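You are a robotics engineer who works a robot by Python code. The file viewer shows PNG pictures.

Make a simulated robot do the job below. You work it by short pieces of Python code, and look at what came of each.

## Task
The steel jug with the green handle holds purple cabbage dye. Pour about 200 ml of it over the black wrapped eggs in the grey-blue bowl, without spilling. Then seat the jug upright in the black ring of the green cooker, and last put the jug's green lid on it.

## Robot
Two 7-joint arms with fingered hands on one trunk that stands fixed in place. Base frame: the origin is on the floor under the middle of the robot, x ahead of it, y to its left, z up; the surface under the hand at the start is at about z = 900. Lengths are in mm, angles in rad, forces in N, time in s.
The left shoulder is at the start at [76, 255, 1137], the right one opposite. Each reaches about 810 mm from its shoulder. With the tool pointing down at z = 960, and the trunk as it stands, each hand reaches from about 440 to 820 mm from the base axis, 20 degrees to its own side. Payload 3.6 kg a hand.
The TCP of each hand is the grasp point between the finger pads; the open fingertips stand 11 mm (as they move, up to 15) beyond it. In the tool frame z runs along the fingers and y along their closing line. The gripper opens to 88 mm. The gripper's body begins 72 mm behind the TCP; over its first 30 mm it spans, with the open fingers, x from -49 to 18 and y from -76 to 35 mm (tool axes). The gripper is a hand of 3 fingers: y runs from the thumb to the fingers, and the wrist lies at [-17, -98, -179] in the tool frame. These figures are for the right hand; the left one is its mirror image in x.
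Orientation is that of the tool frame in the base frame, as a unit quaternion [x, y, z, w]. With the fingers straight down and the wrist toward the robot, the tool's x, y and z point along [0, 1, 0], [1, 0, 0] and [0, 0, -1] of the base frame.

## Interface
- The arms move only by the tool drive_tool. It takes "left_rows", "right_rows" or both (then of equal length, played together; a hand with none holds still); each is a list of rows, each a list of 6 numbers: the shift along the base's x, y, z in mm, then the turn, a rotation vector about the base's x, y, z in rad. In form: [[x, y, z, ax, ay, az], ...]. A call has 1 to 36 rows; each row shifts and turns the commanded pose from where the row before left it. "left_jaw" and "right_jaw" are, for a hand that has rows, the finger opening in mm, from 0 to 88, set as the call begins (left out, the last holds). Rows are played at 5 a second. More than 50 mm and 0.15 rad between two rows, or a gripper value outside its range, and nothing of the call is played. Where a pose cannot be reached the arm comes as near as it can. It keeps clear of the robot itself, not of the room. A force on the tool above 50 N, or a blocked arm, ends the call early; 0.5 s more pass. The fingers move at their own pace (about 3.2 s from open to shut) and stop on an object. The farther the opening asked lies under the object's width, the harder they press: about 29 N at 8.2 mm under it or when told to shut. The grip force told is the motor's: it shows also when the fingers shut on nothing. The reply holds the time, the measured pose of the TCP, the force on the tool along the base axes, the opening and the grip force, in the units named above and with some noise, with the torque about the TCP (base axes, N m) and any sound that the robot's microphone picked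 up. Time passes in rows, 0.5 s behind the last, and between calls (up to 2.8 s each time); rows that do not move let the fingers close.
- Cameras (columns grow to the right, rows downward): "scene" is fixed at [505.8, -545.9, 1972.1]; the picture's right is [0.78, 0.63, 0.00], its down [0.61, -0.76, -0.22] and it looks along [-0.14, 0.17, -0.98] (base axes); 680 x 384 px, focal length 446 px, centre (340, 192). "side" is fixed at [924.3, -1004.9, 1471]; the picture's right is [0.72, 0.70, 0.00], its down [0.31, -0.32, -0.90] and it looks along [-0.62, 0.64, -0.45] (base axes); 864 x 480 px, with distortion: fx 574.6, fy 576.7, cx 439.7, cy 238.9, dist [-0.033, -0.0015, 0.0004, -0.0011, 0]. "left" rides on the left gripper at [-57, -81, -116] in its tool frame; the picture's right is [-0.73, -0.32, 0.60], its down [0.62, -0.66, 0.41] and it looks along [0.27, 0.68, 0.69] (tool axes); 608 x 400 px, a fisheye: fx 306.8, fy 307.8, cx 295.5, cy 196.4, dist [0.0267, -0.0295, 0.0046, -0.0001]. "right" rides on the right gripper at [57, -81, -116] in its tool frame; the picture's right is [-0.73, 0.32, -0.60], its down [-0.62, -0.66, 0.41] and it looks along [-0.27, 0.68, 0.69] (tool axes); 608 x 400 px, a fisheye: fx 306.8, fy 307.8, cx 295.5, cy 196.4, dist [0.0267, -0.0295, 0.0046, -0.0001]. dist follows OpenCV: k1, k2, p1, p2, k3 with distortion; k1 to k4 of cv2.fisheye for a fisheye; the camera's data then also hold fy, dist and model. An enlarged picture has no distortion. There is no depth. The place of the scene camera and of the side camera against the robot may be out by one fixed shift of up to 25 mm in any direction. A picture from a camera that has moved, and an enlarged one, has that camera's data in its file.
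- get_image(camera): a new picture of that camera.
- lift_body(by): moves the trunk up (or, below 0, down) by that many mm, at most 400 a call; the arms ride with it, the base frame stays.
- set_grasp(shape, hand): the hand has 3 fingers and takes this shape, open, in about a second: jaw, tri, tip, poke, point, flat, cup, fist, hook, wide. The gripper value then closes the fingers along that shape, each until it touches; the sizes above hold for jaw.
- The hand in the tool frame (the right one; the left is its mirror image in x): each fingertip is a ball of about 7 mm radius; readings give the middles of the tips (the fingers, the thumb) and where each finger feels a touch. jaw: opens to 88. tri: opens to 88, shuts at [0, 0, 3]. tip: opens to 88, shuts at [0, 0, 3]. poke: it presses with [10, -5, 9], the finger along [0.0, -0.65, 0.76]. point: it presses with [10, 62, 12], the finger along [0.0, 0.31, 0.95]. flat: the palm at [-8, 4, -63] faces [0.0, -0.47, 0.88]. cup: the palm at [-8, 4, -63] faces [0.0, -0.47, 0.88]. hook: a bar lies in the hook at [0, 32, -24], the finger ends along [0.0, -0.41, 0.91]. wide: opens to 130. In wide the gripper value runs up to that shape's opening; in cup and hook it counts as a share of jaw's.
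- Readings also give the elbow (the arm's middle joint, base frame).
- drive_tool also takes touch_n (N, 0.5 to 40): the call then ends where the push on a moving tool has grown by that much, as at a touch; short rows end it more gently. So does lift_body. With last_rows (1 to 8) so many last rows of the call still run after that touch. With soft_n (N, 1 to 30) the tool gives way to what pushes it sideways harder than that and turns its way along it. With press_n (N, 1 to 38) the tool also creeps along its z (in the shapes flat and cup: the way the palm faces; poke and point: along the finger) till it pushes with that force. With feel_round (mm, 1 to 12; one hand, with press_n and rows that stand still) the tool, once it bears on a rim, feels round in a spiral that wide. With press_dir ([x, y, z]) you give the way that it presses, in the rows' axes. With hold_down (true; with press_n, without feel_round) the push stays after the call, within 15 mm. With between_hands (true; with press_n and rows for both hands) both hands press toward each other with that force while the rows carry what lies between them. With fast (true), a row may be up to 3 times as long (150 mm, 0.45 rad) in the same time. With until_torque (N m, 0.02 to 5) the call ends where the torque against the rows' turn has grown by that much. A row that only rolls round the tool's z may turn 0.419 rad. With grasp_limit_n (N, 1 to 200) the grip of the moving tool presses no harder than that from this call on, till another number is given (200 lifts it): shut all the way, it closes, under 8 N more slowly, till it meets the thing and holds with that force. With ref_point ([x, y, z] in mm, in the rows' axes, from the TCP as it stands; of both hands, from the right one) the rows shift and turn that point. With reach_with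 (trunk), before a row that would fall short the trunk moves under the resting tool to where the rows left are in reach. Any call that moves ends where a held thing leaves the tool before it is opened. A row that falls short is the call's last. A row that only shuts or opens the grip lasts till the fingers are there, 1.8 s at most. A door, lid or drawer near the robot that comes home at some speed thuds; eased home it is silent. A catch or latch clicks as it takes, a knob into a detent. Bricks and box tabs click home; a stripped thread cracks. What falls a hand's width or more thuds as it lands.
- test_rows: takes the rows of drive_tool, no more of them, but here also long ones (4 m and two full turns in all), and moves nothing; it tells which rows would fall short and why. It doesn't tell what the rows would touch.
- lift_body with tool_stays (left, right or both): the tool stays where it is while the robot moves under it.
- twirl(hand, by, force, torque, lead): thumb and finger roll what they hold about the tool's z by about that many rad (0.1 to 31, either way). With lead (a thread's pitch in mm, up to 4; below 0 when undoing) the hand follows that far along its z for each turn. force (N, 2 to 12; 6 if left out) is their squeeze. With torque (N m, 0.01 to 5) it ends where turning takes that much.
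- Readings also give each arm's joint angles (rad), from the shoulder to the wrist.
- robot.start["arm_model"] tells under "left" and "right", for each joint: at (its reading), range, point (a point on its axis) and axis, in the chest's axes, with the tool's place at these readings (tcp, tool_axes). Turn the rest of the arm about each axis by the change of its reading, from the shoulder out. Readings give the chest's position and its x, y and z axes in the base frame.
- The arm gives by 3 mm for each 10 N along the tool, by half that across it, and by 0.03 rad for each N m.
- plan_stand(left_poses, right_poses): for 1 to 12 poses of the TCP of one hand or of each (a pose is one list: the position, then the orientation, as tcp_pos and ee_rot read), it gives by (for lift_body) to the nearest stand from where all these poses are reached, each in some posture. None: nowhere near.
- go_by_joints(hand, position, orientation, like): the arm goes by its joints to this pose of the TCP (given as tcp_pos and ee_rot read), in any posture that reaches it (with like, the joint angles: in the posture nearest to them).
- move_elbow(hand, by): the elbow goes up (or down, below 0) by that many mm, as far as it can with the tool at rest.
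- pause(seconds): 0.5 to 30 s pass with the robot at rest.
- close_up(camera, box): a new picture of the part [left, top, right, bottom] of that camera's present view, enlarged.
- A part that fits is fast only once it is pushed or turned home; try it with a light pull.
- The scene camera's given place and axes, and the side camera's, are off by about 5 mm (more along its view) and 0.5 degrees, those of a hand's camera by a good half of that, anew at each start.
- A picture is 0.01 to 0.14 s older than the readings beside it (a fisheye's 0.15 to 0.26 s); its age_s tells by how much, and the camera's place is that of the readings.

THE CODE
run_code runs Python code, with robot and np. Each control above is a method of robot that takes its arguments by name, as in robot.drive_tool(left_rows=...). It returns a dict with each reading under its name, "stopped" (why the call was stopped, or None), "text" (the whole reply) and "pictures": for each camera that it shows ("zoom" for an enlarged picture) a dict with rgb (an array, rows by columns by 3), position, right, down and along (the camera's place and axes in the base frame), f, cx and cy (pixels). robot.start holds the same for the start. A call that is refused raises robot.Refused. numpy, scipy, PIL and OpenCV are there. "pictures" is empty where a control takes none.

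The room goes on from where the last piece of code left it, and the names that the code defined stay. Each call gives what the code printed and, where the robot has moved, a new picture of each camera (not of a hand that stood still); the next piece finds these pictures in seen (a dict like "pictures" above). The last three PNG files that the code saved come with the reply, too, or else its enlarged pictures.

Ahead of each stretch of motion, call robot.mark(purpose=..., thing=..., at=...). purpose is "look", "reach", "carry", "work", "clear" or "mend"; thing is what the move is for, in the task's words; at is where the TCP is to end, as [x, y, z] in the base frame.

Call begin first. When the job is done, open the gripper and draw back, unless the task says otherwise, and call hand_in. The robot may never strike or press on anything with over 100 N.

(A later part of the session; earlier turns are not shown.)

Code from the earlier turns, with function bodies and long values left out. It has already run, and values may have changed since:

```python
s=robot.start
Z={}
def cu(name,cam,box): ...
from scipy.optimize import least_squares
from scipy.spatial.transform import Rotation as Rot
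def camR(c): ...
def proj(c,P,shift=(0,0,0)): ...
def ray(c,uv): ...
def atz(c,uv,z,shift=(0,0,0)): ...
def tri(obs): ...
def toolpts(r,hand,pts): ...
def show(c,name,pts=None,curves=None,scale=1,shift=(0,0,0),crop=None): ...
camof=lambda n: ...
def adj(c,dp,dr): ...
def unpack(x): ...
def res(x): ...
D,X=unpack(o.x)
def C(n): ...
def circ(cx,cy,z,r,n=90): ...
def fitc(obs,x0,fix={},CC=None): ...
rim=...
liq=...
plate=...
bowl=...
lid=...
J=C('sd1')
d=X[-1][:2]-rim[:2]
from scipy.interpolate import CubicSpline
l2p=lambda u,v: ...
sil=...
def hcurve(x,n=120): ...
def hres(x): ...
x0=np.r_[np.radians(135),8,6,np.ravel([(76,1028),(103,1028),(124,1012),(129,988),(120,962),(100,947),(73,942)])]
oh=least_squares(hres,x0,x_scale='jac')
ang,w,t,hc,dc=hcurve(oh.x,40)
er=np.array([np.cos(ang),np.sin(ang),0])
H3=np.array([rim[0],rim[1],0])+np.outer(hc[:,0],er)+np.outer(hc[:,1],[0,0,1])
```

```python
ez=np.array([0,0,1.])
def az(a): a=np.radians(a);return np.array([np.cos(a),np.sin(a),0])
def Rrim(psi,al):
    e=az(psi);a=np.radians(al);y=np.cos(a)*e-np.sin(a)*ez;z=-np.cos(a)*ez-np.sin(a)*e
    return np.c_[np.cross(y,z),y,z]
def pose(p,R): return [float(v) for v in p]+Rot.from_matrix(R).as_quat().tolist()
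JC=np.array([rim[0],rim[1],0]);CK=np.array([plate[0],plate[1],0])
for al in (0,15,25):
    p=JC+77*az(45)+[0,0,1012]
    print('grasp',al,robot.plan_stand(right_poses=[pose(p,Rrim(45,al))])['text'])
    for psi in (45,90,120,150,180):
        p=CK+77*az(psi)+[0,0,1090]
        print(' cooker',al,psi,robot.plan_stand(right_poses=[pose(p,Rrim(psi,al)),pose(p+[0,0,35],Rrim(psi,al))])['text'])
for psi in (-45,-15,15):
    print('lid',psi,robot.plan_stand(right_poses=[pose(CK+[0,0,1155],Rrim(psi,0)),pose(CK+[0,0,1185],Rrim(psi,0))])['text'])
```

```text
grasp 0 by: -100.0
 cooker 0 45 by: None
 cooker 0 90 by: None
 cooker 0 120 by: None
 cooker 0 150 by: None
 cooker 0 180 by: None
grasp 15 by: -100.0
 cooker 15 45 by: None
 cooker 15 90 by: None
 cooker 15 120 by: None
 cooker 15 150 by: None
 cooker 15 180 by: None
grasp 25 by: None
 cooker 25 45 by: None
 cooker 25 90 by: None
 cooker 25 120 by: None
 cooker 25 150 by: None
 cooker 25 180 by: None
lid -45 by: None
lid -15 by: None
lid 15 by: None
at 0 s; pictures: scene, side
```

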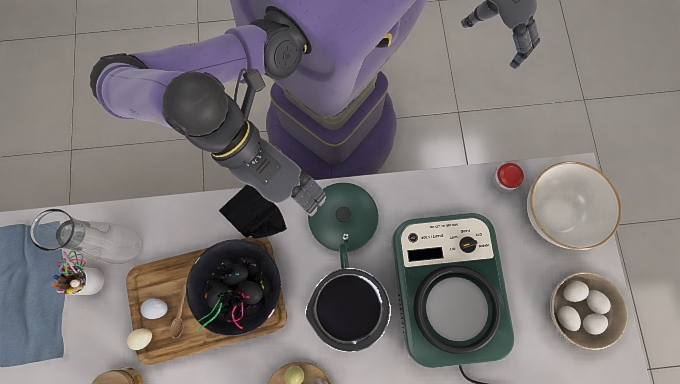

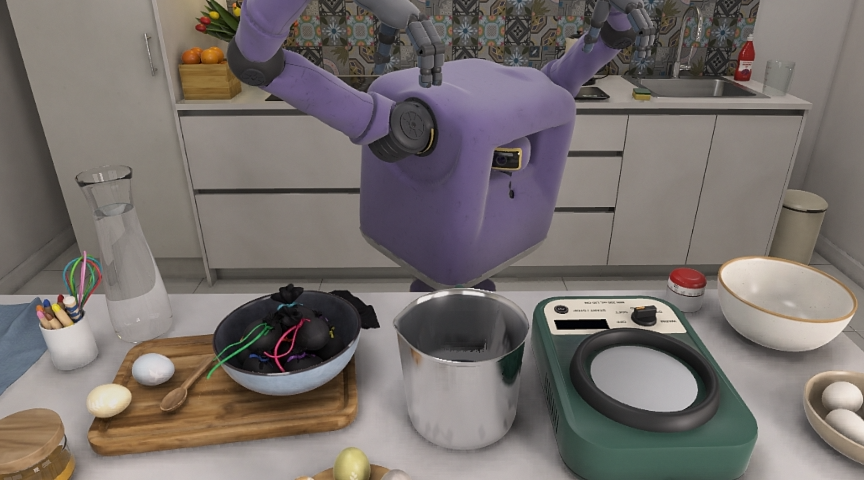

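```python
AM=s['arm_model']['right'];q0=np.array(AM['at']);QR=np.array(AM['range']);AP=np.array(AM['point']);AA=np.array(AM['axis'])
def chest(r): return np.array(r['chest position']),np.array(r['chest axes']).T
CH=chest(s)
def fk(q,ch=None,allp=False):
    ch=ch or CH
    R=np.eye(3);t=np.zeros(3);pts=[]
    for i in range(7):
        pts.append(R@AP[i]+t)
        Ri=Rot.from_rotvec(AA[i]/np.linalg.norm(AA[i])*(q[i]-q0[i])).as_matrix()
        t=t+R@(AP[i]-Ri@AP[i]);R=R@Ri
    p=ch[0]+ch[1]@(R@np.array(AM['tcp'])+t);Rt=ch[1]@R@np.array(AM['tool_axes']).T
    if allp: return p,Rt,ch[0]+np.array(pts)@ch[1].T
    return p,Rt
def rv(Ra,Rb): return Rot.from_matrix(Rb@Ra.T).as_rotvec()
def ik(p,R,qs,ch=None,w=1.0):
    def f(q):
        a,b=fk(q,ch);return np.r_[a-p,300*rv(b,R),w*(q-qs)]
    o=least_squares(f,np.clip(qs,QR[:,0]+0.02,QR[:,1]-0.02),bounds=(QR[:,0]+0.01,QR[:,1]-0.01))
    return o.x,np.linalg.norm(o.fun[:6])
print(fk(q0,allp=True))
def Rside(yaw,pitch,roll=0):
    # fingers toward azimuth yaw, pitched down, tool x up
    p=np.radians(pitch);z=np.cos(p)*az(yaw)-np.sin(p)*ez;x=np.sin(p)*az(yaw)+np.cos(p)*ez
    return np.c_[x,np.cross(z,x),z]@Rot.from_rotvec([np.radians(roll),0,0]).as_matrix()
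p_now=np.array(s['right_tcp_pos']);R_now=Rot.from_quat(s['right_ee_rot']).as_matrix()
def rows_to(poses,p=None,R=None):
    p=p_now if p is None else p;R=R_now if R is None else R;out=[]
    for a,b in poses:
        out.append([float(v) for v in np.r_[a-p,rv(R,b)]]);p,R=a,b
    return out
for al,psi in ((0,150),(15,150),(25,150),(0,45),(15,90),(15,120)):
    p=CK+77*az(psi)+[0,0,1090];R=Rrim(psi,al)
    print(al,psi,'wrist',p+R@[-17,-98,-179],robot.test_rows(right_rows=rows_to([(p,R)]))['text'])
for pit in (0,20,35):
    p=JC+130*az(135)+[0,0,1000];p2=CK+130*az(135)+[0,0,1078];R=Rside(-45,pit)
    print(pit,robot.plan_stand(right_poses=[pose(p,R),pose(p2,R)])['text'],robot.test_rows(right_rows=rows_to([(p,R),(p2,R)]))['text'])
```

```text
(array([ 333.4, -470.2, 1315. ]), array([[ 0.,  1.,  0.],
       [ 1., -0., -0.],
       [-0.,  0., -1.]]), array([[  76.1, -187. , 1136.6],
       [  76. , -255.1, 1136.6],
       [  51.5, -333.3, 1181.9],
       [  16.6, -512.1, 1305.8],
       [  82.3, -520.4, 1376.3],
       [ 235.3, -486.9, 1493.8],
       [ 268.5, -486.9, 1449.9]]))
0 150 wrist [ 738.3 -410.5 1269. ] right hand would fall short: row 1 (row 1: joint 2, 5, 6 at its end (1 is at the shoulder); short by 124.0 mm and 0.838 rad; no clear posture reaches the last pose from here; with reach_with the robot looks for a place from which the rows are in reach)
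right fingertips at the last pose, as now bent (base frame): [[595.0, -358.0, 1089.0], [605.0, -341.0, 1089.0], [688.0, -401.0, 1091.0]]
15 150 wrist [ 695.3 -385.7 1288.3] right hand would fall short: row 1 (row 1: joint 2, 6 at its end (1 is at the shoulder); short by 92.0 mm and 0.593 rad; no clear posture reaches the last pose from here; it does with the tool turned by [-0.262, -0.454, 0.0] rad about the base axes; with reach_with the robot looks for a place from which the rows are in reach)
right fingertips at the last pose, as now bent (base frame): [[597.0, -359.0, 1076.0], [607.0, -342.0, 1076.0], [687.0, -400.0, 1104.0]]
25 150 wrist [ 664.9 -368.1 1293.6] right hand would fall short: row 1 (row 1: joint 2, 6 at its end (1 is at the shoulder); short by 62.0 mm and 0.419 rad; no clear posture reaches the last pose from here; it does with the tool turned by [-0.262, -0.454, 0.0] rad about the base axes; with reach_with the robot looks for a place from which the rows are in reach)
right fingertips at the last pose, as now bent (base frame): [[600.0, -361.0, 1068.0], [610.0, -344.0, 1068.0], [685.0, -398.0, 1113.0]]
0 45 wrist [ 708.8 -441.6 1269. ] right hand would fall short: row 1 (row 1: joint 2 at its end (1 is at the shoulder); short by 101.0 mm and 0.175 rad; no clear posture reaches the last pose from here; with reach_with the robot looks for a place from which the rows are in reach)
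right fingertips at the last pose, as now bent (base frame): [[794.0, -316.0, 1089.0], [808.0, -330.0, 1089.0], [729.0, -395.0, 1091.0]]
15 90 wrist [ 728.7 -386.1 1288.3] right hand would fall short: row 1 (row 1: joint 2 at its end (1 is at the shoulder); short by 114.0 mm and 0.401 rad; no clear posture reaches the last pose from here; with reach_with the robot looks for a place from which the rows are in reach)
right fingertips at the last pose, as now bent (base frame): [[701.0, -288.0, 1076.0], [721.0, -288.0, 1076.0], [711.0, -386.0, 1104.0]]
15 120 wrist [ 712.  -381.4 1288.3] right hand would fall short: row 1 (row 1: joint 2 at its end (1 is at the shoulder); short by 100.0 mm and 0.489 rad; no clear posture reaches the last pose from here; with reach_with the robot looks for a place from which the rows are in reach)
right fingertips at the last pose, as now bent (base frame): [[639.0, -310.0, 1076.0], [657.0, -300.0, 1076.0], [697.0, -390.0, 1104.0]]
0 by: -100.0 right hand would fall short: row 1, 2 (row 1: joint 4 at its end (1 is at the shoulder); short by 201.0 mm and 1.588 rad; another posture of the arm reaches the last pose; with reach_with the robot looks for a place from which the rows are in reach)
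right fingertips at the last pose, as now bent (base frame): [[585.0, -360.0, 1090.0], [585.0, -360.0, 1070.0], [656.0, -286.0, 1080.0]]
20 by: -100.0 right hand would fall short: row 1, 2 (row 1: joint 4 at its end (1 is at the shoulder); short by 185.0 mm and 1.414 rad; another posture of the arm reaches the last pose; with reach_with the robot looks for a place from which the rows are in reach)
right fingertips at the last pose, as now bent (base frame): [[587.0, -362.0, 1088.0], [582.0, -357.0, 1070.0], [656.0, -286.0, 1080.0]]
35 by: -100.0 right hand would fall short: row 1, 2 (row 1: joint 4 at its end (1 is at the shoulder); short by 159.0 mm and 1.187 rad; another posture of the arm reaches the last pose; with reach_with the robot looks for a place from which the rows are in reach)
right fingertips at the last pose, as now bent (base frame): [[589.0, -363.0, 1086.0], [580.0, -355.0, 1070.0], [656.0, -286.0, 1079.0]]
at 0 s; pictures: scene, side
```

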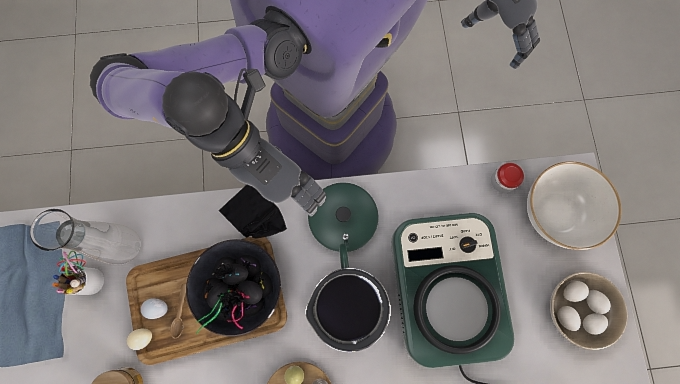

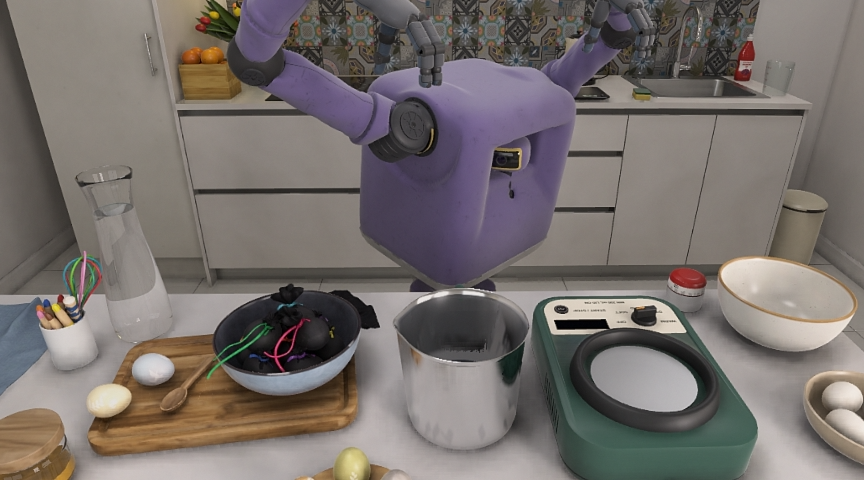

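```python
def Rin(psi,al=0,pt=0):
    y=-az(psi);z=-ez;R=np.c_[np.cross(y,z),y,z]
    # pt>0: radial (+x) side of the palm lower ; al>0: wrist leans outward
    return R@Rot.from_rotvec([0,-np.radians(pt),0]).as_matrix()@Rot.from_rotvec([-np.radians(al),0,0]).as_matrix()
print(Rin(65,5,5).round(2).tolist())
def pol(p): d=p[:2]-rim[:2];return np.array([d@az(45)[:2],d@az(135)[:2],p[2]])
# table height from the front edge seen by two cameras
for z in (897,900,903,906):
    a=atz(C('sc1'),np.array([(20,43),(470,4.5)]),z);b=atz(C('sd1'),np.array([(240,57),(800,51.5)]),z);c=atz(C('r1'),np.array([(63,50),(71,580)]),z)
    u=(a[1]-a[0]);u/=np.linalg.norm(u);n=np.cross(ez,u)
    print(z,(b-a[0])@n,(c-a[0])@n,a)
print('cooker side bottom',[pol(p) for p in atz(C('r2'),np.array([(0,153),(140,147),(270,140)]),903)])
print('cooker side',[pol(p) for p in atz(C('sc2'),np.array([(473,20),(491,180),(510,340)]),905)])
print('cooker top edge',[pol(p) for p in atz(C('sc2'),np.array([(500,30),(518,180),(535,320)]),974)])
ring=fitc({'sc3':[(247,233),(443,238),(345,137),(348,336)],'sd3':[(247,210),(609,275)],'r3':[(281,270),(556,340)],'l3':[(71,320),(391,240)]},[711,-414,985,92])
print('tuft',tri([(C('sc4'),(296,135)),(C('sd4'),(430,58))]),tri([(C('sc4'),(335,232)),(C('sd4'),(432,150))]),'pink knot',tri([(C('sc4'),(367,216)),(C('sd4'),(478,180))]),'egg',tri([(C('sc4'),(392,208)),(C('sd4'),(512,224))]))
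SP=225.9
def jugpose(c,yaw,tilt):
    # c: place of the spout's lip ; yaw: change of heading ; tilt toward the spout
    ax=np.cross(ez,az(SP+yaw));return c,Rot.from_rotvec(ax*np.radians(tilt)).as_matrix()@Rot.from_rotvec(ez*np.radians(yaw)).as_matrix()
LIP0=JC+89*az(SP)+[0,0,1047.3]
for psi in (50,58,66):
    pg=JC+75.5*az(psi)+[0,0,982];Rg=Rin(psi,0,4)
    def T(c,yaw,tilt):
        c,Rj=jugpose(np.array(c,float),yaw,tilt);return c+Rj@(pg-LIP0),Rj@Rg
    for yw in (0,25):
        B=np.array([bowl[0],bowl[1],1050])-35*az(SP+yw);yc=115-psi
        K_=CK+89*az(SP+yc)
        ps=[(pg+[0,0,110],Rg),(pg,Rg),(pg+[0,0,60],Rg),T(B-40*az(SP+yw)+[0,0,40],yw,35),T(B,yw,60),T(B,yw,71),T(B-40*az(SP+yw)+[0,0,50],yw,35),T(LIP0+[0,0,125],30,0),T(K_+[0,0,1172],yc,0),T(K_+[0,0,1125],yc,0)]
        print(psi,yw,[round(float(np.linalg.norm(p+R@[-17,-98,-179]-[76,-255,1137]))) for p,R in ps],robot.test_rows(right_rows=rows_to(ps))['text'].split('\n')[0])
```

```text
[[0.9, -0.41, -0.12], [-0.42, -0.91, -0.04], [-0.09, 0.09, -0.99]]
897 [-0.3  9.4] [ 4.4 -1.3] [[  56.7 -587.   897. ]
 [ 455.1 -203.9  897. ]]
900 [-4.3  5.3] [ 5.1 -0.6] [[  57.9 -586.9  900. ]
 [ 455.2 -204.8  900. ]]
903 [-8.3  1.3] [5.8 0.1] [[  59.2 -586.8  903. ]
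 [ 455.3 -205.8  903. ]]
906 [-12.3  -2.8] [6.5 0.8] [[  60.4 -586.7  906. ]
 [ 455.5 -206.7  906. ]]
cooker side bottom [array([120.8, 116.1, 903. ]), array([120. ,  46.9, 903. ]), array([120.1, -29. , 903. ])]
cooker side [array([116.7, 127.8, 905. ]), array([114.4,  11.7, 905. ]), array([112.9, -98.9, 905. ])]
cooker top edge [array([126. , 112.6, 974. ]), array([124.3,  10.9, 974. ]), array([122.9, -79.9, 974. ])]
[ 711.1 -415.2  980.9   93.1] res [-0.2 -1.  -2.7 -1.4 -1.3  0.   4.   4.2 -1.7 -0.6]
tuft (array([ 281.5, -661.2, 1038.8]), [4.8, 4.8]) (array([ 336.4, -692.4, 1035. ]), [1.7, 1.7]) pink knot (array([ 341.3, -676.5, 1015.7]), [0.7, 0.7]) egg (array([ 346.2, -666.4,  992.2]), [0.1, 0.1])
50 0 [603, 588, 593, 496, 495, 507, 500, 478, 578, 568] right hand would fall short: row 1, 2, 3, 9, 10 (row 1: joint 2, 6 at its end (1 is at the shoulder); short by 20.0 mm and 0.14 rad; another posture of the arm reaches the last pose; with reach_with the robot looks for a place from which the rows are in reach)
50 25 [603, 588, 593, 409, 474, 506, 414, 478, 578, 568] right hand would fall short: row 1, 2, 3, 9, 10 (row 1: joint 2, 6 at its end (1 is at the shoulder); short by 20.0 mm and 0.14 rad; another posture of the arm reaches the last pose; with reach_with the robot looks for a place from which the rows are in reach)
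58 0 [580, 565, 571, 473, 473, 485, 477, 455, 578, 568] right hand would fall short: row 1, 9, 10 (row 1: joint 2, 6 at its end (1 is at the shoulder); short by 3.0 mm and 0.017 rad; another posture of the arm reaches the last pose; with reach_with the robot looks for a place from which the rows are in reach)
58 25 [580, 565, 571, 389, 456, 489, 394, 455, 578, 568] right hand would fall short: row 1, 9, 10 (row 1: joint 2, 6 at its end (1 is at the shoulder); short by 3.0 mm and 0.017 rad; another posture of the arm reaches the last pose; with reach_with the robot looks for a place from which the rows are in reach)
66 0 [557, 541, 547, 450, 450, 462, 454, 433, 578, 568] right hand would fall short: row 9, 10 (row 9: joint 2 at its end (1 is at the shoulder); short by 50.0 mm and 0.07 rad; another posture of the arm reaches the last pose; with reach_with the robot looks for a place from which the rows are in reach)
66 25 [557, 541, 547, 370, 440, 473, 375, 433, 578, 568] right hand would fall short: row 9, 10 (row 9: joint 1, 2 at its end (1 is at the shoulder); short by 50.0 mm and 0.07 rad; another posture of the arm reaches the last pose; with reach_with the robot looks for a place from which the rows are in reach)
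at 0 s; pictures: scene, side
```

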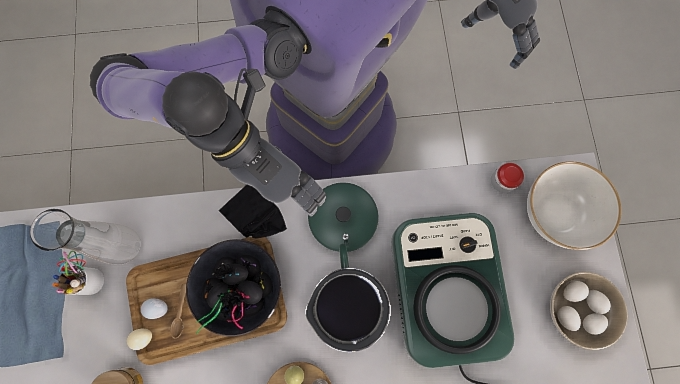

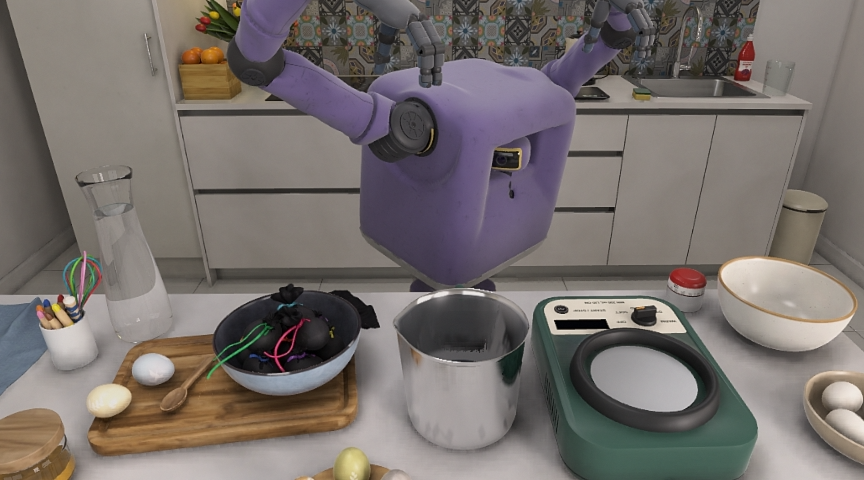

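```python
psi=60
pg=JC+75.5*az(psi)+[0,0,982];Rg=Rin(psi,0,3)
ppre=pg+[0,0,115]
rng=np.random.default_rng(0);sols=[]
for i in range(120):
    qs=rng.uniform(QR[:,0],QR[:,1]);q,e=ik(ppre,Rg,qs,w=0.05)
    if e<0.5: sols.append(q)
out=[]
for q in sols:
    path=[fk(q0+(q-q0)*u,allp=True) for u in np.linspace(0,1,21)]
    P=np.array([a[0] for a in path]);d=(P[-1]-P[0]);L=np.linalg.norm(d);d/=L;v=P-P[0];tt=np.clip(v@d,0,L);dev=np.linalg.norm(v-np.outer(tt,d),axis=1).max()
    out.append((dev,P[:,2].min(),q,path[-1][2][3]))
out.sort(key=lambda a:a[0])
for dev,zm,q,el in out[:70]: print(round(dev),round(zm),q.round(2).tolist(),el)
```

```text
59 1097 [-0.91, 2.56, 0.87, 0.83, 1.61, -1.98, 2.06] [ 322.  -409.1 1255.1]
59 1097 [-0.91, 2.56, 0.87, 0.83, 1.61, -1.98, 2.06] [ 322.  -409.1 1255.1]
59 1097 [-0.91, 2.56, 0.87, 0.83, 1.61, -1.98, 2.06] [ 322.  -409.1 1255.1]
59 1097 [-0.91, 2.56, 0.87, 0.83, 1.61, -1.98, 2.06] [ 322.  -409.1 1255.1]
59 1097 [-0.91, 2.56, 0.87, 0.83, 1.61, -1.98, 2.06] [ 322.  -409.1 1255.1]
59 1097 [-0.91, 2.56, 0.87, 0.83, 1.61, -1.98, 2.06] [ 322.  -409.1 1255.1]
59 1097 [-0.91, 2.56, 0.87, 0.83, 1.61, -1.98, 2.06] [ 322.  -409.1 1255.1]
60 1097 [-0.92, 2.55, 0.91, 0.83, 1.58, -2.0, 2.06] [ 322.2 -410.9 1252.2]
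60 1097 [-0.92, 2.55, 0.91, 0.83, 1.58, -2.0, 2.06] [ 322.2 -410.9 1252.2]
60 1097 [-0.92, 2.55, 0.91, 0.83, 1.58, -2.0, 2.06] [ 322.2 -410.9 1252.2]
60 1097 [-0.92, 2.55, 0.91, 0.83, 1.58, -2.0, 2.06] [ 322.2 -410.9 1252.2]
135 982 [2.22, 0.59, -2.23, 0.83, 1.58, -2.0, 2.06] [ 322.2 -410.8 1252.2]
135 982 [2.22, 0.59, -2.23, 0.83, 1.58, -2.0, 2.06] [ 322.2 -410.8 1252.2]
135 982 [2.22, 0.59, -2.23, 0.83, 1.58, -2.0, 2.06] [ 322.2 -410.8 1252.2]
135 982 [2.22, 0.59, -2.23, 0.83, 1.58, -2.0, 2.06] [ 322.2 -410.8 1252.2]
135 982 [2.22, 0.59, -2.23, 0.83, 1.58, -2.0, 2.06] [ 322.2 -410.8 1252.2]
135 982 [2.22, 0.59, -2.23, 0.83, 1.58, -2.0, 2.06] [ 322.2 -410.8 1252.2]
135 982 [2.22, 0.59, -2.23, 0.83, 1.58, -2.0, 2.06] [ 322.2 -410.8 1252.2]
135 982 [2.22, 0.59, -2.23, 0.83, 1.58, -2.0, 2.06] [ 322.2 -410.8 1252.2]
142 972 [2.27, 0.56, -2.39, 0.83, 1.7, -1.94, 2.05] [ 321.5 -403.3 1263. ]
150 967 [2.29, 0.54, -2.47, 0.83, 1.77, -1.91, 2.05] [ 321.3 -398.7 1268.5]
160 960 [2.31, 0.51, -2.56, 0.83, 1.84, -1.87, 2.04] [ 321.4 -393.2 1274.1]
273 1007 [2.31, 0.51, -2.56, 0.83, -1.3, 1.87, -1.11] [ 321.4 -393.2 1274.1]
273 1007 [2.31, 0.51, -2.56, 0.83, -1.3, 1.87, -1.11] [ 321.4 -393.2 1274.1]
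273 1007 [2.31, 0.51, -2.56, 0.83, -1.3, 1.87, -1.11] [ 321.4 -393.2 1274.1]
297 1023 [2.22, 0.59, -2.23, 0.83, -1.56, 2.0, -1.09] [ 322.2 -410.7 1252.2]
297 1023 [2.22, 0.59, -2.23, 0.83, -1.56, 2.0, -1.09] [ 322.2 -410.7 1252.2]
297 1023 [2.22, 0.59, -2.23, 0.83, -1.56, 2.0, -1.09] [ 322.2 -410.7 1252.2]
297 1023 [2.22, 0.59, -2.23, 0.83, -1.56, 2.0, -1.09] [ 322.2 -410.7 1252.2]
297 1023 [2.22, 0.59, -2.23, 0.83, -1.56, 2.0, -1.09] [ 322.2 -410.7 1252.2]
297 1023 [2.22, 0.59, -2.23, 0.83, -1.56, 2.0, -1.09] [ 322.2 -410.7 1252.2]
297 1023 [2.22, 0.59, -2.23, 0.83, -1.56, 2.0, -1.09] [ 322.2 -410.7 1252.2]
297 1023 [2.22, 0.59, -2.23, 0.83, -1.56, 2.0, -1.09] [ 322.2 -410.7 1252.2]
297 1023 [2.22, 0.59, -2.23, 0.83, -1.56, 2.0, -1.09] [ 322.2 -410.7 1252.2]
297 1023 [2.22, 0.59, -2.23, 0.83, -1.56, 2.0, -1.09] [ 322.2 -410.7 1252.2]
297 1023 [2.22, 0.59, -2.23, 0.83, -1.56, 2.0, -1.09] [ 322.2 -410.7 1252.2]
297 1023 [2.22, 0.59, -2.23, 0.83, -1.56, 2.0, -1.09] [ 322.2 -410.7 1252.2]
297 1023 [2.22, 0.59, -2.23, 0.83, -1.56, 2.0, -1.09] [ 322.2 -410.7 1252.2]
297 1043 [1.66, 0.02, 0.7, 0.83, -1.58, -2.0, 1.12] [ 388.5 -278.6 1141.2]
297 1043 [1.66, 0.02, 0.7, 0.83, -1.58, -2.0, 1.12] [ 388.5 -278.6 1141.2]
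297 1043 [1.66, 0.02, 0.7, 0.83, -1.58, -2.0, 1.12] [ 388.5 -278.6 1141.2]
297 1043 [1.66, 0.02, 0.7, 0.83, -1.58, -2.0, 1.12] [ 388.5 -278.6 1141.2]
297 1043 [1.66, 0.02, 0.7, 0.83, -1.58, -2.0, 1.12] [ 388.5 -278.6 1141.2]
297 1043 [1.66, 0.02, 0.7, 0.83, -1.58, -2.0, 1.12] [ 388.5 -278.6 1141.2]
297 1043 [1.66, 0.02, 0.7, 0.83, -1.58, -2.0, 1.12] [ 388.5 -278.6 1141.2]
297 1043 [1.66, 0.02, 0.7, 0.83, -1.58, -2.0, 1.12] [ 388.5 -278.6 1141.2]
297 1043 [1.66, 0.02, 0.7, 0.83, -1.58, -2.0, 1.12] [ 388.5 -278.6 1141.2]
297 1043 [1.66, 0.02, 0.7, 0.83, -1.58, -2.0, 1.12] [ 388.5 -278.6 1141.2]
297 1043 [1.66, 0.02, 0.7, 0.83, -1.58, -2.0, 1.12] [ 388.5 -278.6 1141.2]
299 1042 [1.67, 0.01, 0.72, 0.83, -1.6, -1.99, 1.12] [ 388.6 -276.9 1142.7]
303 1041 [1.67, -0.0, 0.75, 0.83, -1.63, -1.97, 1.12] [ 388.7 -274.6 1144.8]
315 1038 [1.71, -0.03, 0.86, 0.83, -1.74, -1.92, 1.13] [ 388.7 -266.5 1153.2]
335 1031 [1.77, -0.08, 1.04, 0.83, -1.9, -1.85, 1.15] [ 387.9 -256.5 1167.2]
340 1029 [1.78, -0.09, 1.09, 0.83, -1.94, -1.83, 1.15] [ 387.5 -254.2 1171.4]
355 1023 [1.83, -0.1, 1.2, 0.83, -2.05, -1.78, 1.17] [ 386.1 -249.5 1181.7]
358 1097 [-0.91, 2.56, 0.87, 0.83, -1.53, 1.98, -1.09] [ 322.  -409.1 1255. ]
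358 1097 [-0.91, 2.56, 0.87, 0.83, -1.53, 1.98, -1.09] [ 322.  -409.1 1255. ]
358 1097 [-0.91, 2.56, 0.87, 0.83, -1.53, 1.98, -1.09] [ 322.  -409.1 1255. ]
358 1097 [-0.91, 2.56, 0.87, 0.83, -1.53, 1.98, -1.09] [ 322.  -409.1 1255. ]
358 1097 [-0.91, 2.56, 0.87, 0.83, -1.53, 1.98, -1.09] [ 322.  -409.1 1255. ]
358 1097 [-0.91, 2.56, 0.87, 0.83, -1.53, 1.98, -1.09] [ 322.  -409.1 1255. ]
358 1097 [-0.91, 2.56, 0.87, 0.83, -1.53, 1.98, -1.09] [ 322.  -409.1 1255. ]
358 1097 [-0.91, 2.56, 0.87, 0.83, -1.53, 1.98, -1.09] [ 322.  -409.1 1255. ]
358 1097 [-0.91, 2.56, 0.87, 0.83, -1.53, 1.98, -1.09] [ 322.  -409.1 1255. ]
360 1097 [-0.92, 2.55, 0.91, 0.83, -1.56, 2.0, -1.09] [ 322.2 -410.8 1252.2]
371 1016 [1.88, -0.12, 1.34, 0.83, -2.17, -1.73, 1.2] [ 384.  -245.7 1193.9]
377 1013 [1.89, -0.12, 1.38, 0.83, -2.21, -1.72, 1.21] [ 383.2 -244.8 1197.6]
382 1010 [1.91, -0.13, 1.42, 0.83, -2.24, -1.7, 1.23] [ 382.4 -244.1 1201.4]
399 1001 [1.96, -0.13, 1.54, 0.83, -2.36, -1.66, 1.26] [ 379.6 -243.  1213.3]
404 1097 [1.66, 0.02, 0.7, 0.83, 1.56, 2.0, -2.02] [ 388.5 -278.6 1141.3]
at 0 s; pictures: none, as the robot has not moved
```

```python
psi=64
pg=JC+75.5*az(psi)+[0,0,982];Rg=Rin(psi,0,3)
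def T(c,yaw,tilt):
    c,Rj=jugpose(np.array(c,float),yaw,tilt);return c+Rj@(pg-LIP0),Rj@Rg
for pc in (130,140,150,165):
    yw=0
    B=np.array([bowl[0],bowl[1],1050])-35*az(SP+yw);yc=pc-psi
    K_=CK+89*az(SP+yc)
    ps=[(pg+[0,0,100],Rg),(pg,Rg),(pg+[0,0,60],Rg),T(B-40*az(SP+yw)+[0,0,40],yw,35),T(B,yw,60),T(B,yw,71),T(B-40*az(SP+yw)+[0,0,50],yw,35),T(LIP0+[0,0,125],30,0),T(K_+[0,0,1172],yc,0),T(K_+[0,0,1125],yc,0),T(K_+[0,0,1225],yc,0)]
    print(pc,[round(float(np.linalg.norm(p+R@[-17,-98,-179]-[76,-255,1137]))) for p,R in ps],robot.test_rows(right_rows=rows_to(ps))['text'].split('\n')[0])
LC=np.array([389.2,-403.4,0])
for ya in (-45,0,30,60,90):
  for pt in (0,-20,20,35):
    Rl=Rin(ya+180,0,pt)
    ps=[(LC+[0,0,1000],Rl),(LC+[0,0,938],Rl),(LC+[0,0,1150],Rl),(CK+[0,0,1185],Rl),(CK+[0,0,1152],Rl)]
    print('lid',ya,pt,[round(float(np.linalg.norm(p+R@[-17,-98,-179]-[76,-255,1137]))) for p,R in ps],robot.test_rows(right_rows=rows_to(ps))['text'].split('\n')[0][:200])
```

```text
130 [557, 544, 550, 452, 453, 465, 457, 436, 540, 529, 557] right hand would fall short: row 11 (row 11: joint 1, 2 at its end (1 is at the shoulder); short by 31.0 mm and 0.0 rad; another posture of the arm reaches the last pose; with reach_with the robot looks for a place from which the rows are in reach)
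140 [557, 544, 550, 452, 453, 465, 457, 436, 523, 511, 540] every row is in reach
150 [557, 544, 550, 452, 453, 465, 457, 436, 510, 499, 528] every row is in reach
165 [557, 544, 550, 452, 453, 465, 457, 436, 504, 493, 523] every row is in reach
lid -45 0 [253, 250, 315, 608, 596] right hand would fall short: row 4, 5 (row 4: joint 2 at its end (1 is at the shoulder); short by 41.0 mm and 0.0 rad; another posture of the arm reaches the last pose; with reach_with the robot looks
lid -45 -20 [233, 235, 291, 572, 561] right hand would fall short: row 1, 2, 3 (row 1: joint 4 at its end (1 is at the shoulder); short by 32.0 mm and 0.087 rad; another posture of the arm reaches the last pose; with reach_with the robot 
lid -45 20 [282, 281, 337, 641, 630] right hand would fall short: row 4, 5 (row 4: joint 2 at its end (1 is at the shoulder); short by 92.0 mm and 0.0 rad; no clear posture reaches the last pose from here; it does with the tool turned by
lid -45 35 [308, 310, 351, 662, 653] right hand would fall short: row 4, 5 (row 4: joint 2, 6 at its end (1 is at the shoulder); short by 130.0 mm and 0.0 rad; no clear posture reaches the last pose from here; it does with the tool turne
lid 0 0 [275, 272, 332, 610, 598] right hand would fall short: row 4 (row 4: the arm is stretched; short by 9.0 mm and 0.0 rad; another posture of the arm reaches the last pose; with reach_with the robot looks for a place from which t
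lid 0 -20 [313, 314, 358, 624, 614] right hand would fall short: row 4, 5 (row 4: the arm is stretched; short by 25.0 mm and 0.0 rad; no clear posture reaches the last pose from here; it does with the tool turned by [0.367, -0.349, -0.1
lid 0 20 [241, 240, 303, 593, 581] right hand would fall short: row 1, 2, 3 (row 1: joint 4 at its end (1 is at the shoulder); short by 8.0 mm and 0.017 rad; another posture of the arm reaches the last pose; with reach_with the robot l
lid 0 35 [224, 227, 280, 580, 569] right hand would fall short: row 1, 2, 3, 4, 5 (row 1: joint 4 at its end (1 is at the shoulder); short by 66.0 mm and 0.122 rad; another posture of the arm reaches the last pose; with reach_with the 
lid 30 0 [321, 319, 371, 644, 633] right hand would fall short: row 4, 5 (row 4: the arm is stretched; short by 46.0 mm and 0.0 rad; no clear posture reaches the last pose from here; it does with the tool turned by [-0.14, -0.506, 0.0]
lid 30 -20 [376, 377, 415, 684, 674] right hand would fall short: row 4, 5 (row 4: the arm is stretched; short by 91.0 mm and 0.0 rad; no clear posture reaches the last pose from here; with reach_with the robot looks for a place from whi
lid 30 20 [262, 261, 320, 597, 586] every row is in reach
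lid 30 35 [221, 224, 278, 562, 551] right hand would fall short: row 1, 2, 3 (row 1: joint 4 at its end (1 is at the shoulder); short by 58.0 mm and 0.157 rad; another posture of the arm reaches the last pose; with reach_with the robot 
lid 60 0 [372, 370, 416, 691, 681] right hand would fall short: row 4, 5 (row 4: the arm is stretched; short by 98.0 mm and 0.0 rad; no clear posture reaches the last pose from here; with reach_with the robot looks for a place from whi
lid 60 -20 [429, 430, 463, 743, 734] right hand would fall short: row 4, 5 (row 4: joint 6 at its end (1 is at the shoulder); short by 155.0 mm and 0.0 rad; no clear posture reaches the last pose from here; with reach_with the robot look
lid 60 20 [310, 309, 361, 631, 620] right hand would fall short: row 4, 5 (row 4: the arm is stretched; short by 32.0 mm and 0.0 rad; no clear posture reaches the last pose from here; it does with the tool turned by [-0.262, -0.454, 0.0
lid 60 35 [267, 269, 315, 585, 574] every row is in reach
lid 90 0 [414, 412, 455, 738, 728] right hand would fall short: row 4, 5 (row 4: joint 6 at its end (1 is at the shoulder); short by 149.0 mm and 0.0 rad; no clear posture reaches the last pose from here; with reach_with the robot look
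lid 90 -20 [462, 463, 494, 787, 778] right hand would fall short: row 4, 5 (row 4: joint 5, 6 at its end (1 is at the shoulder); short by 228.0 mm and 0.0 rad; no clear posture reaches the last pose from here; with reach_with the robot l
lid 90 20 [366, 365, 409, 681, 671] right hand would fall short: row 4, 5 (row 4: the arm is stretched; short by 85.0 mm and 0.0 rad; no clear posture reaches the last pose from here; with reach_with the robot looks for a place from whi
lid 90 35 [334, 336, 374, 638, 628] right hand would fall short: row 4, 5 (row 4: the arm is stretched; short by 40.0 mm and 0.0 rad; no clear posture reaches the last pose from here; it does with the tool turned by [0.0, -0.524, 0.0] r
at 0 s; pictures: scene, side
```

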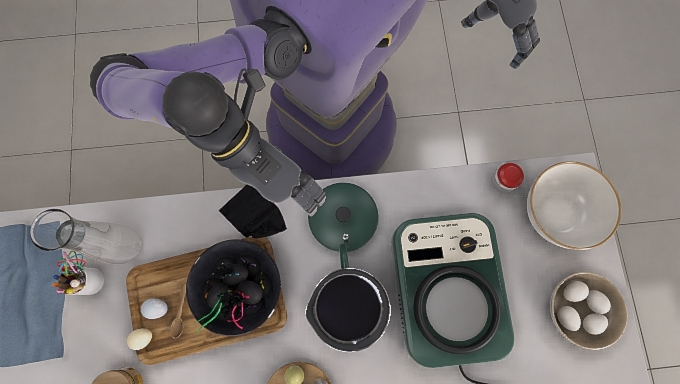

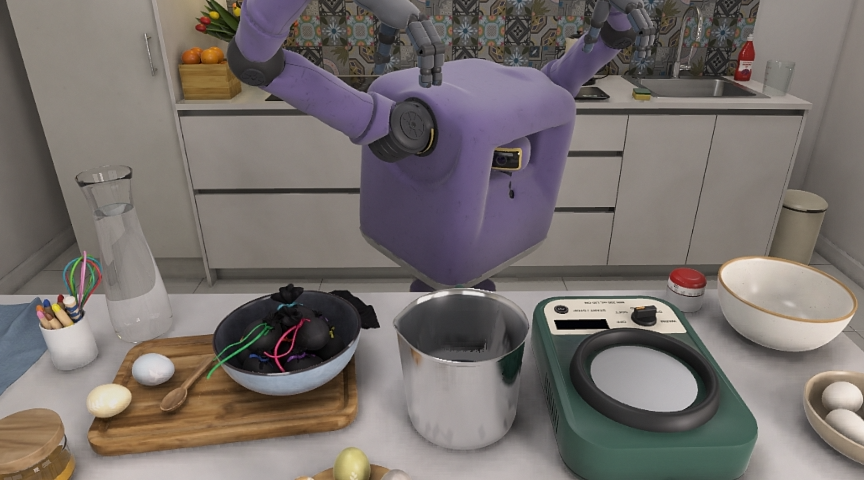

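```python
from scipy.interpolate import PchipInterpolator
from scipy.spatial.transform import RotationSpline
last=s
def upd(r):
    global last,p_now,R_now,CH
    last=r;p_now=np.array(r['right_tcp_pos'],float);R_now=Rot.from_quat(r['right_ee_rot']).as_matrix()
    if 'chest position' in r: CH=chest(r)
    return r
def rep(r): print('\n'.join(l for l in r['text'].split('\n') if not l.startswith('left_')))
def ease(n,a=0.3):
    t=(np.arange(n*20)+0.5)/(n*20);v=np.minimum(1,np.minimum(t,1-t)/a);v=0.5-0.5*np.cos(np.pi*v);c=np.cumsum(v);return (c/c[-1])[19::20]
def path(wps,n,a=0.3):
    P=np.array([p_now]+[w[0] for w in wps]);Rs=[R_now]+[w[1] for w in wps]
    d=[max(np.linalg.norm(P[i+1]-P[i]),300*np.linalg.norm(rv(Rs[i],Rs[i+1])),1e-3) for i in range(len(wps))]
    u=np.r_[0,np.cumsum(d)];u/=u[-1];e=ease(n,a)
    pp=PchipInterpolator(u,P)(e);rr=RotationSpline(u,Rot.from_matrix(np.array(Rs)))(e).as_matrix()
    return list(zip(pp,rr))
def chk(rows):
    a=np.array(rows);return len(rows),np.linalg.norm(a[:,:3],axis=1).max().round(1),np.linalg.norm(a[:,3:],axis=1).max().round(3)
rows=rows_to(path([(pg+[0,0,96],Rg)],20,0.25));print(chk(rows))
t=robot.test_rows(right_rows=rows)['text'];print(t)
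if t.startswith('every'):
    robot.mark(purpose='reach',thing='steel jug',at=pg.tolist())
    r=upd(robot.drive_tool(right_rows=rows,right_jaw=32));rep(r)
```

```text
(20, np.float64(21.8), np.float64(0.135))
every row is in reach
right fingertips at the last pose, as now bent (base frame): [[550.0, -540.0, 1076.0], [532.0, -532.0, 1077.0], [586.0, -444.0, 1078.0]]
clock: 5.0
right_tcp_pos: [563.0, -490.6, 1081.0]
right_ee_rot: [0.974, -0.225, -0.026, -0.007]
right_ft_force: [0.1, -0.4, 0.4]
right_ft_torque: [0.06, 0.0, 0.01]
right_grip_width: 32.3
right_grasp_force: 0.0
right_shape: jaw
right_fingertips: [[10.0, 23.2, 3.1], [-10.5, 23.0, 3.1], [-0.1, -24.2, 1.5]]
right_joint angles: [-0.782, 2.557, 0.63, 1.014, 1.78, -1.84, 2.096]
right_elbow: [307.9, -411.4, 1281.5]
right joints allow a turn about the tool's z of: [0.175, -3.316]
trunk travel left (down, up): [-281.0, 476.0]
chest position: [61.4, -0.6, 1139.9]
chest axes: [[0.9888, 0.0002, -0.1494], [0.0, 1.0, 0.0013], [0.1494, -0.0012, 0.9888]]
at 5 s; pictures: scene, right, side
```

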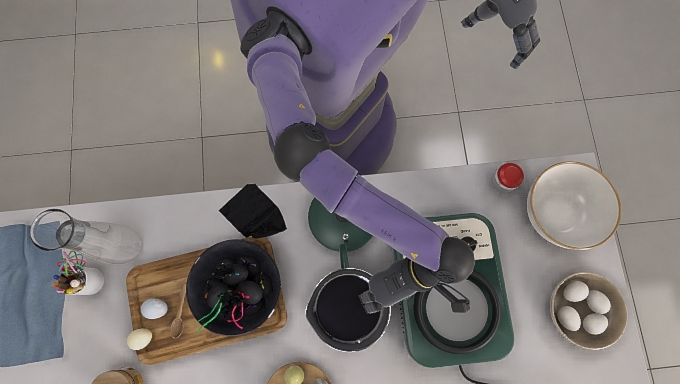

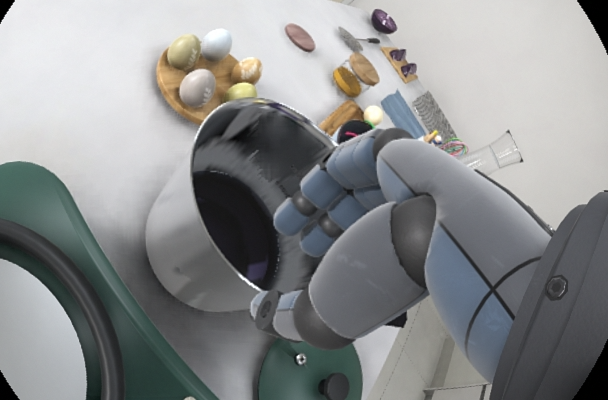

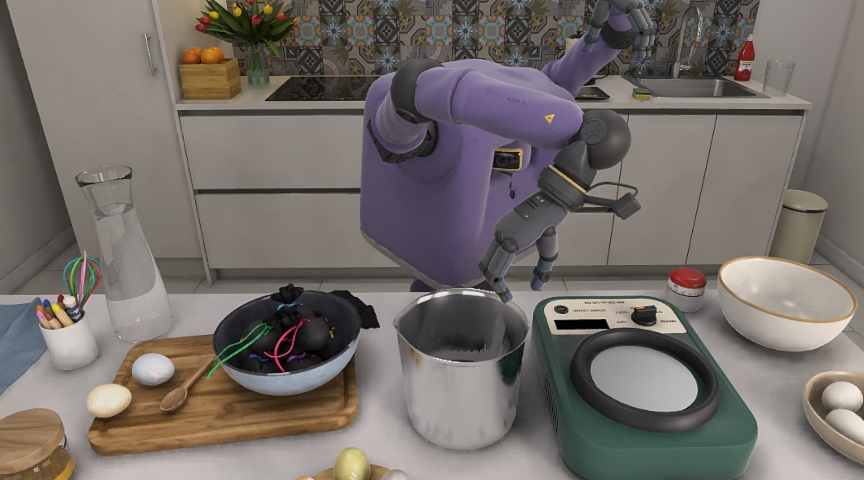

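```python
# hand camera correction, kept in tool axes
R_s=Rot.from_quat(s['right_ee_rot']).as_matrix();HC=(R_s.T@D['right'][0],R_s.T@D['right'][1])
RT={}
def cu(name,cam,box):
    z=robot.close_up(camera=cam,box=box)['pictures']['zoom']; Z[name]=z;RT[name]=(p_now.copy(),R_now.copy());return z
def C(n):
    if camof(n)=='right' and n in RT: return adj(Z[n],RT[n][1]@HC[0],RT[n][1]@HC[1])
    return adj(Z[n],*D[camof(n)])
cu('sd5','side',[440,170,620,340]);cu('r5','right',[140,90,370,320]);cu('r6','right',[255,325,370,400])
tp=toolpts(last,'right',last['right_fingertips']+[[0,0,0],[-8,4,-63]])
show(C('sd5'),'a',tp,curves=[circ(*rim)]);show(C('r5'),'b',tp,curves=[circ(*rim),circ(*liq)],scale=2);show(C('r6'),'c',[X[6],X[7]],curves=[circ(*lid)])
```

```text
at 5 s; pictures: a.png, b.png, c.png
```

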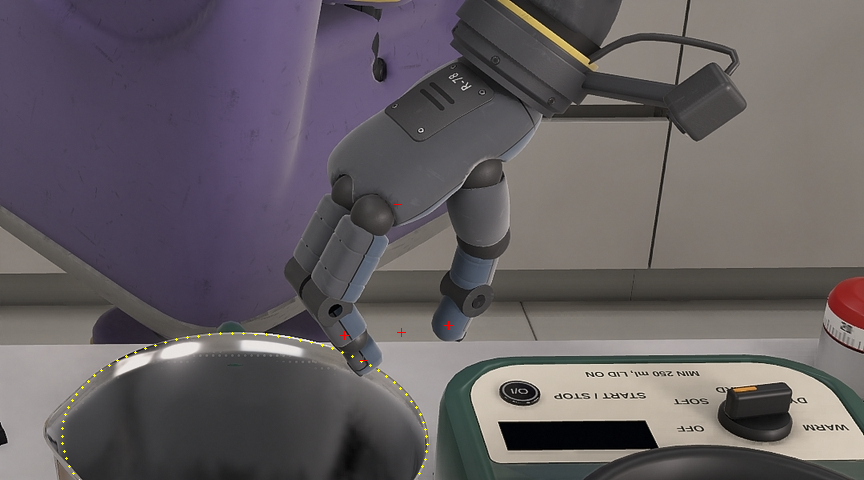

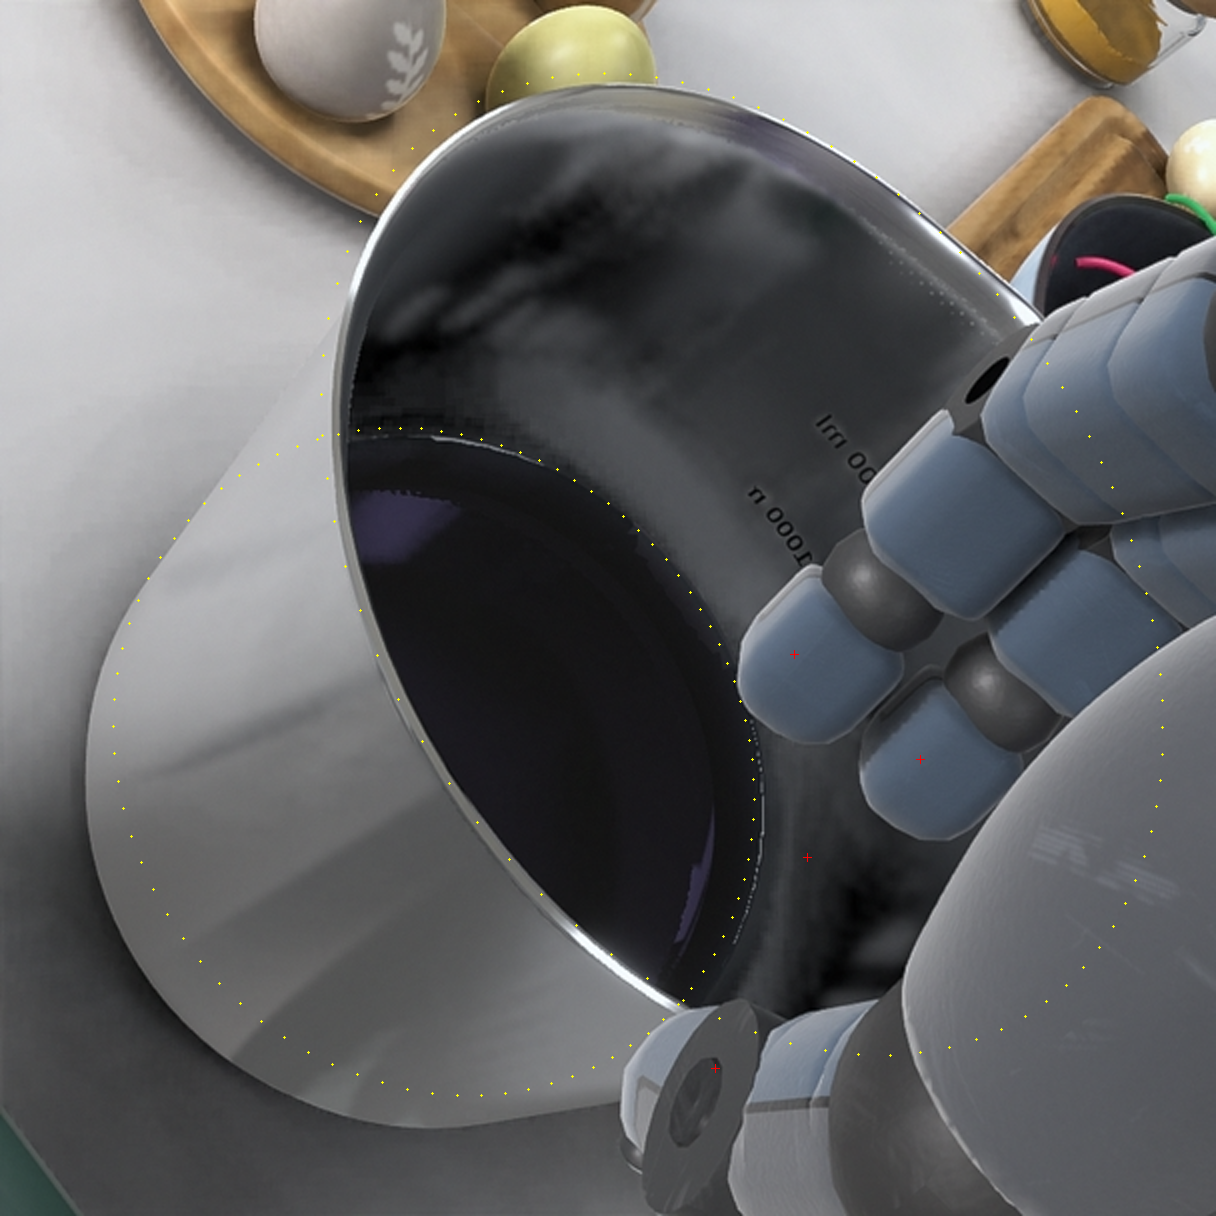

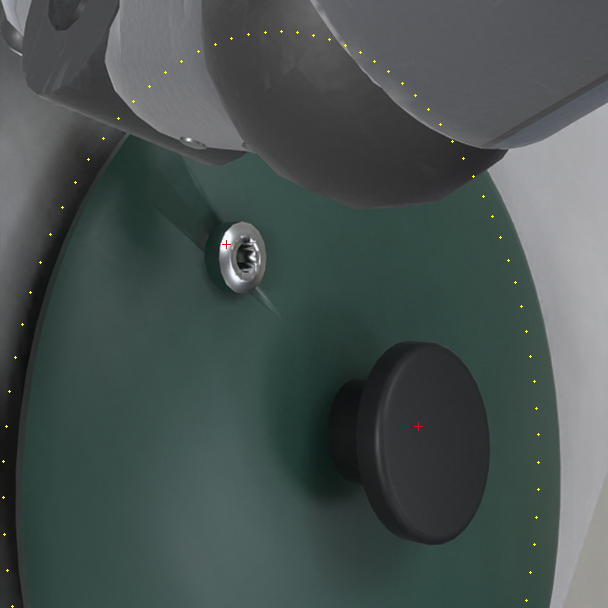

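```python
robot.mark(purpose='reach',thing='steel jug',at=pg.tolist())
rows=rows_to(path([(pg+[0,0,20],Rg)],8,0.3));print(chk(rows))
r=upd(robot.drive_tool(right_rows=rows));print(r['right_tcp_pos'],r['right_ft_force'],r['right_ft_torque'],r['stopped'])
if not r['stopped'] and np.linalg.norm(r['right_ft_force'])<2.5:
    r=upd(robot.drive_tool(right_rows=[[0,0,-1.6,0,0,0]]*19,touch_n=2.5))
rep(r)
cu('r7','right',[150,120,400,370]);cu('sd6','side',[400,230,600,450])
```

```text
(8, np.float64(14.1), np.float64(0.0))
[563.5, -490.3, 1000.5] [-0.3, 0.1, 0.7] [-0.04, 0.01, 0.01] None
clock: 11.1
right_tcp_pos: [564.3, -491.2, 976.3]
right_ee_rot: [0.974, -0.225, -0.028, -0.006]
right_ft_force: [-0.4, -1.4, 1.0]
right_ft_torque: [0.05, -0.01, -0.02]
right_grip_width: 32.3
right_grasp_force: 0.0
right_shape: jaw
right_fingertips: [[10.0, 23.2, 3.1], [-10.5, 23.0, 3.1], [-0.1, -24.2, 1.5]]
right_joint angles: [-0.935, 2.517, 0.614, 1.11, 1.765, -1.667, 2.241]
right_elbow: [319.0, -423.5, 1239.7]
right joints allow a turn about the tool's z of: [0.349, -3.316]
trunk travel left (down, up): [-281.0, 476.0]
chest position: [61.4, -0.8, 1139.9]
chest axes: [[0.9888, 0.0002, -0.1494], [0.0, 1.0, 0.0014], [0.1494, -0.0014, 0.9888]]
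stopped in row 18 (right hand): the force on the tool changed by as much as was asked; the commanded pose now lies on the row's line, as far along as the tool got
at 11 s; pictures: scene, right, side, 095_zoom.png, 096_zoom.png
```

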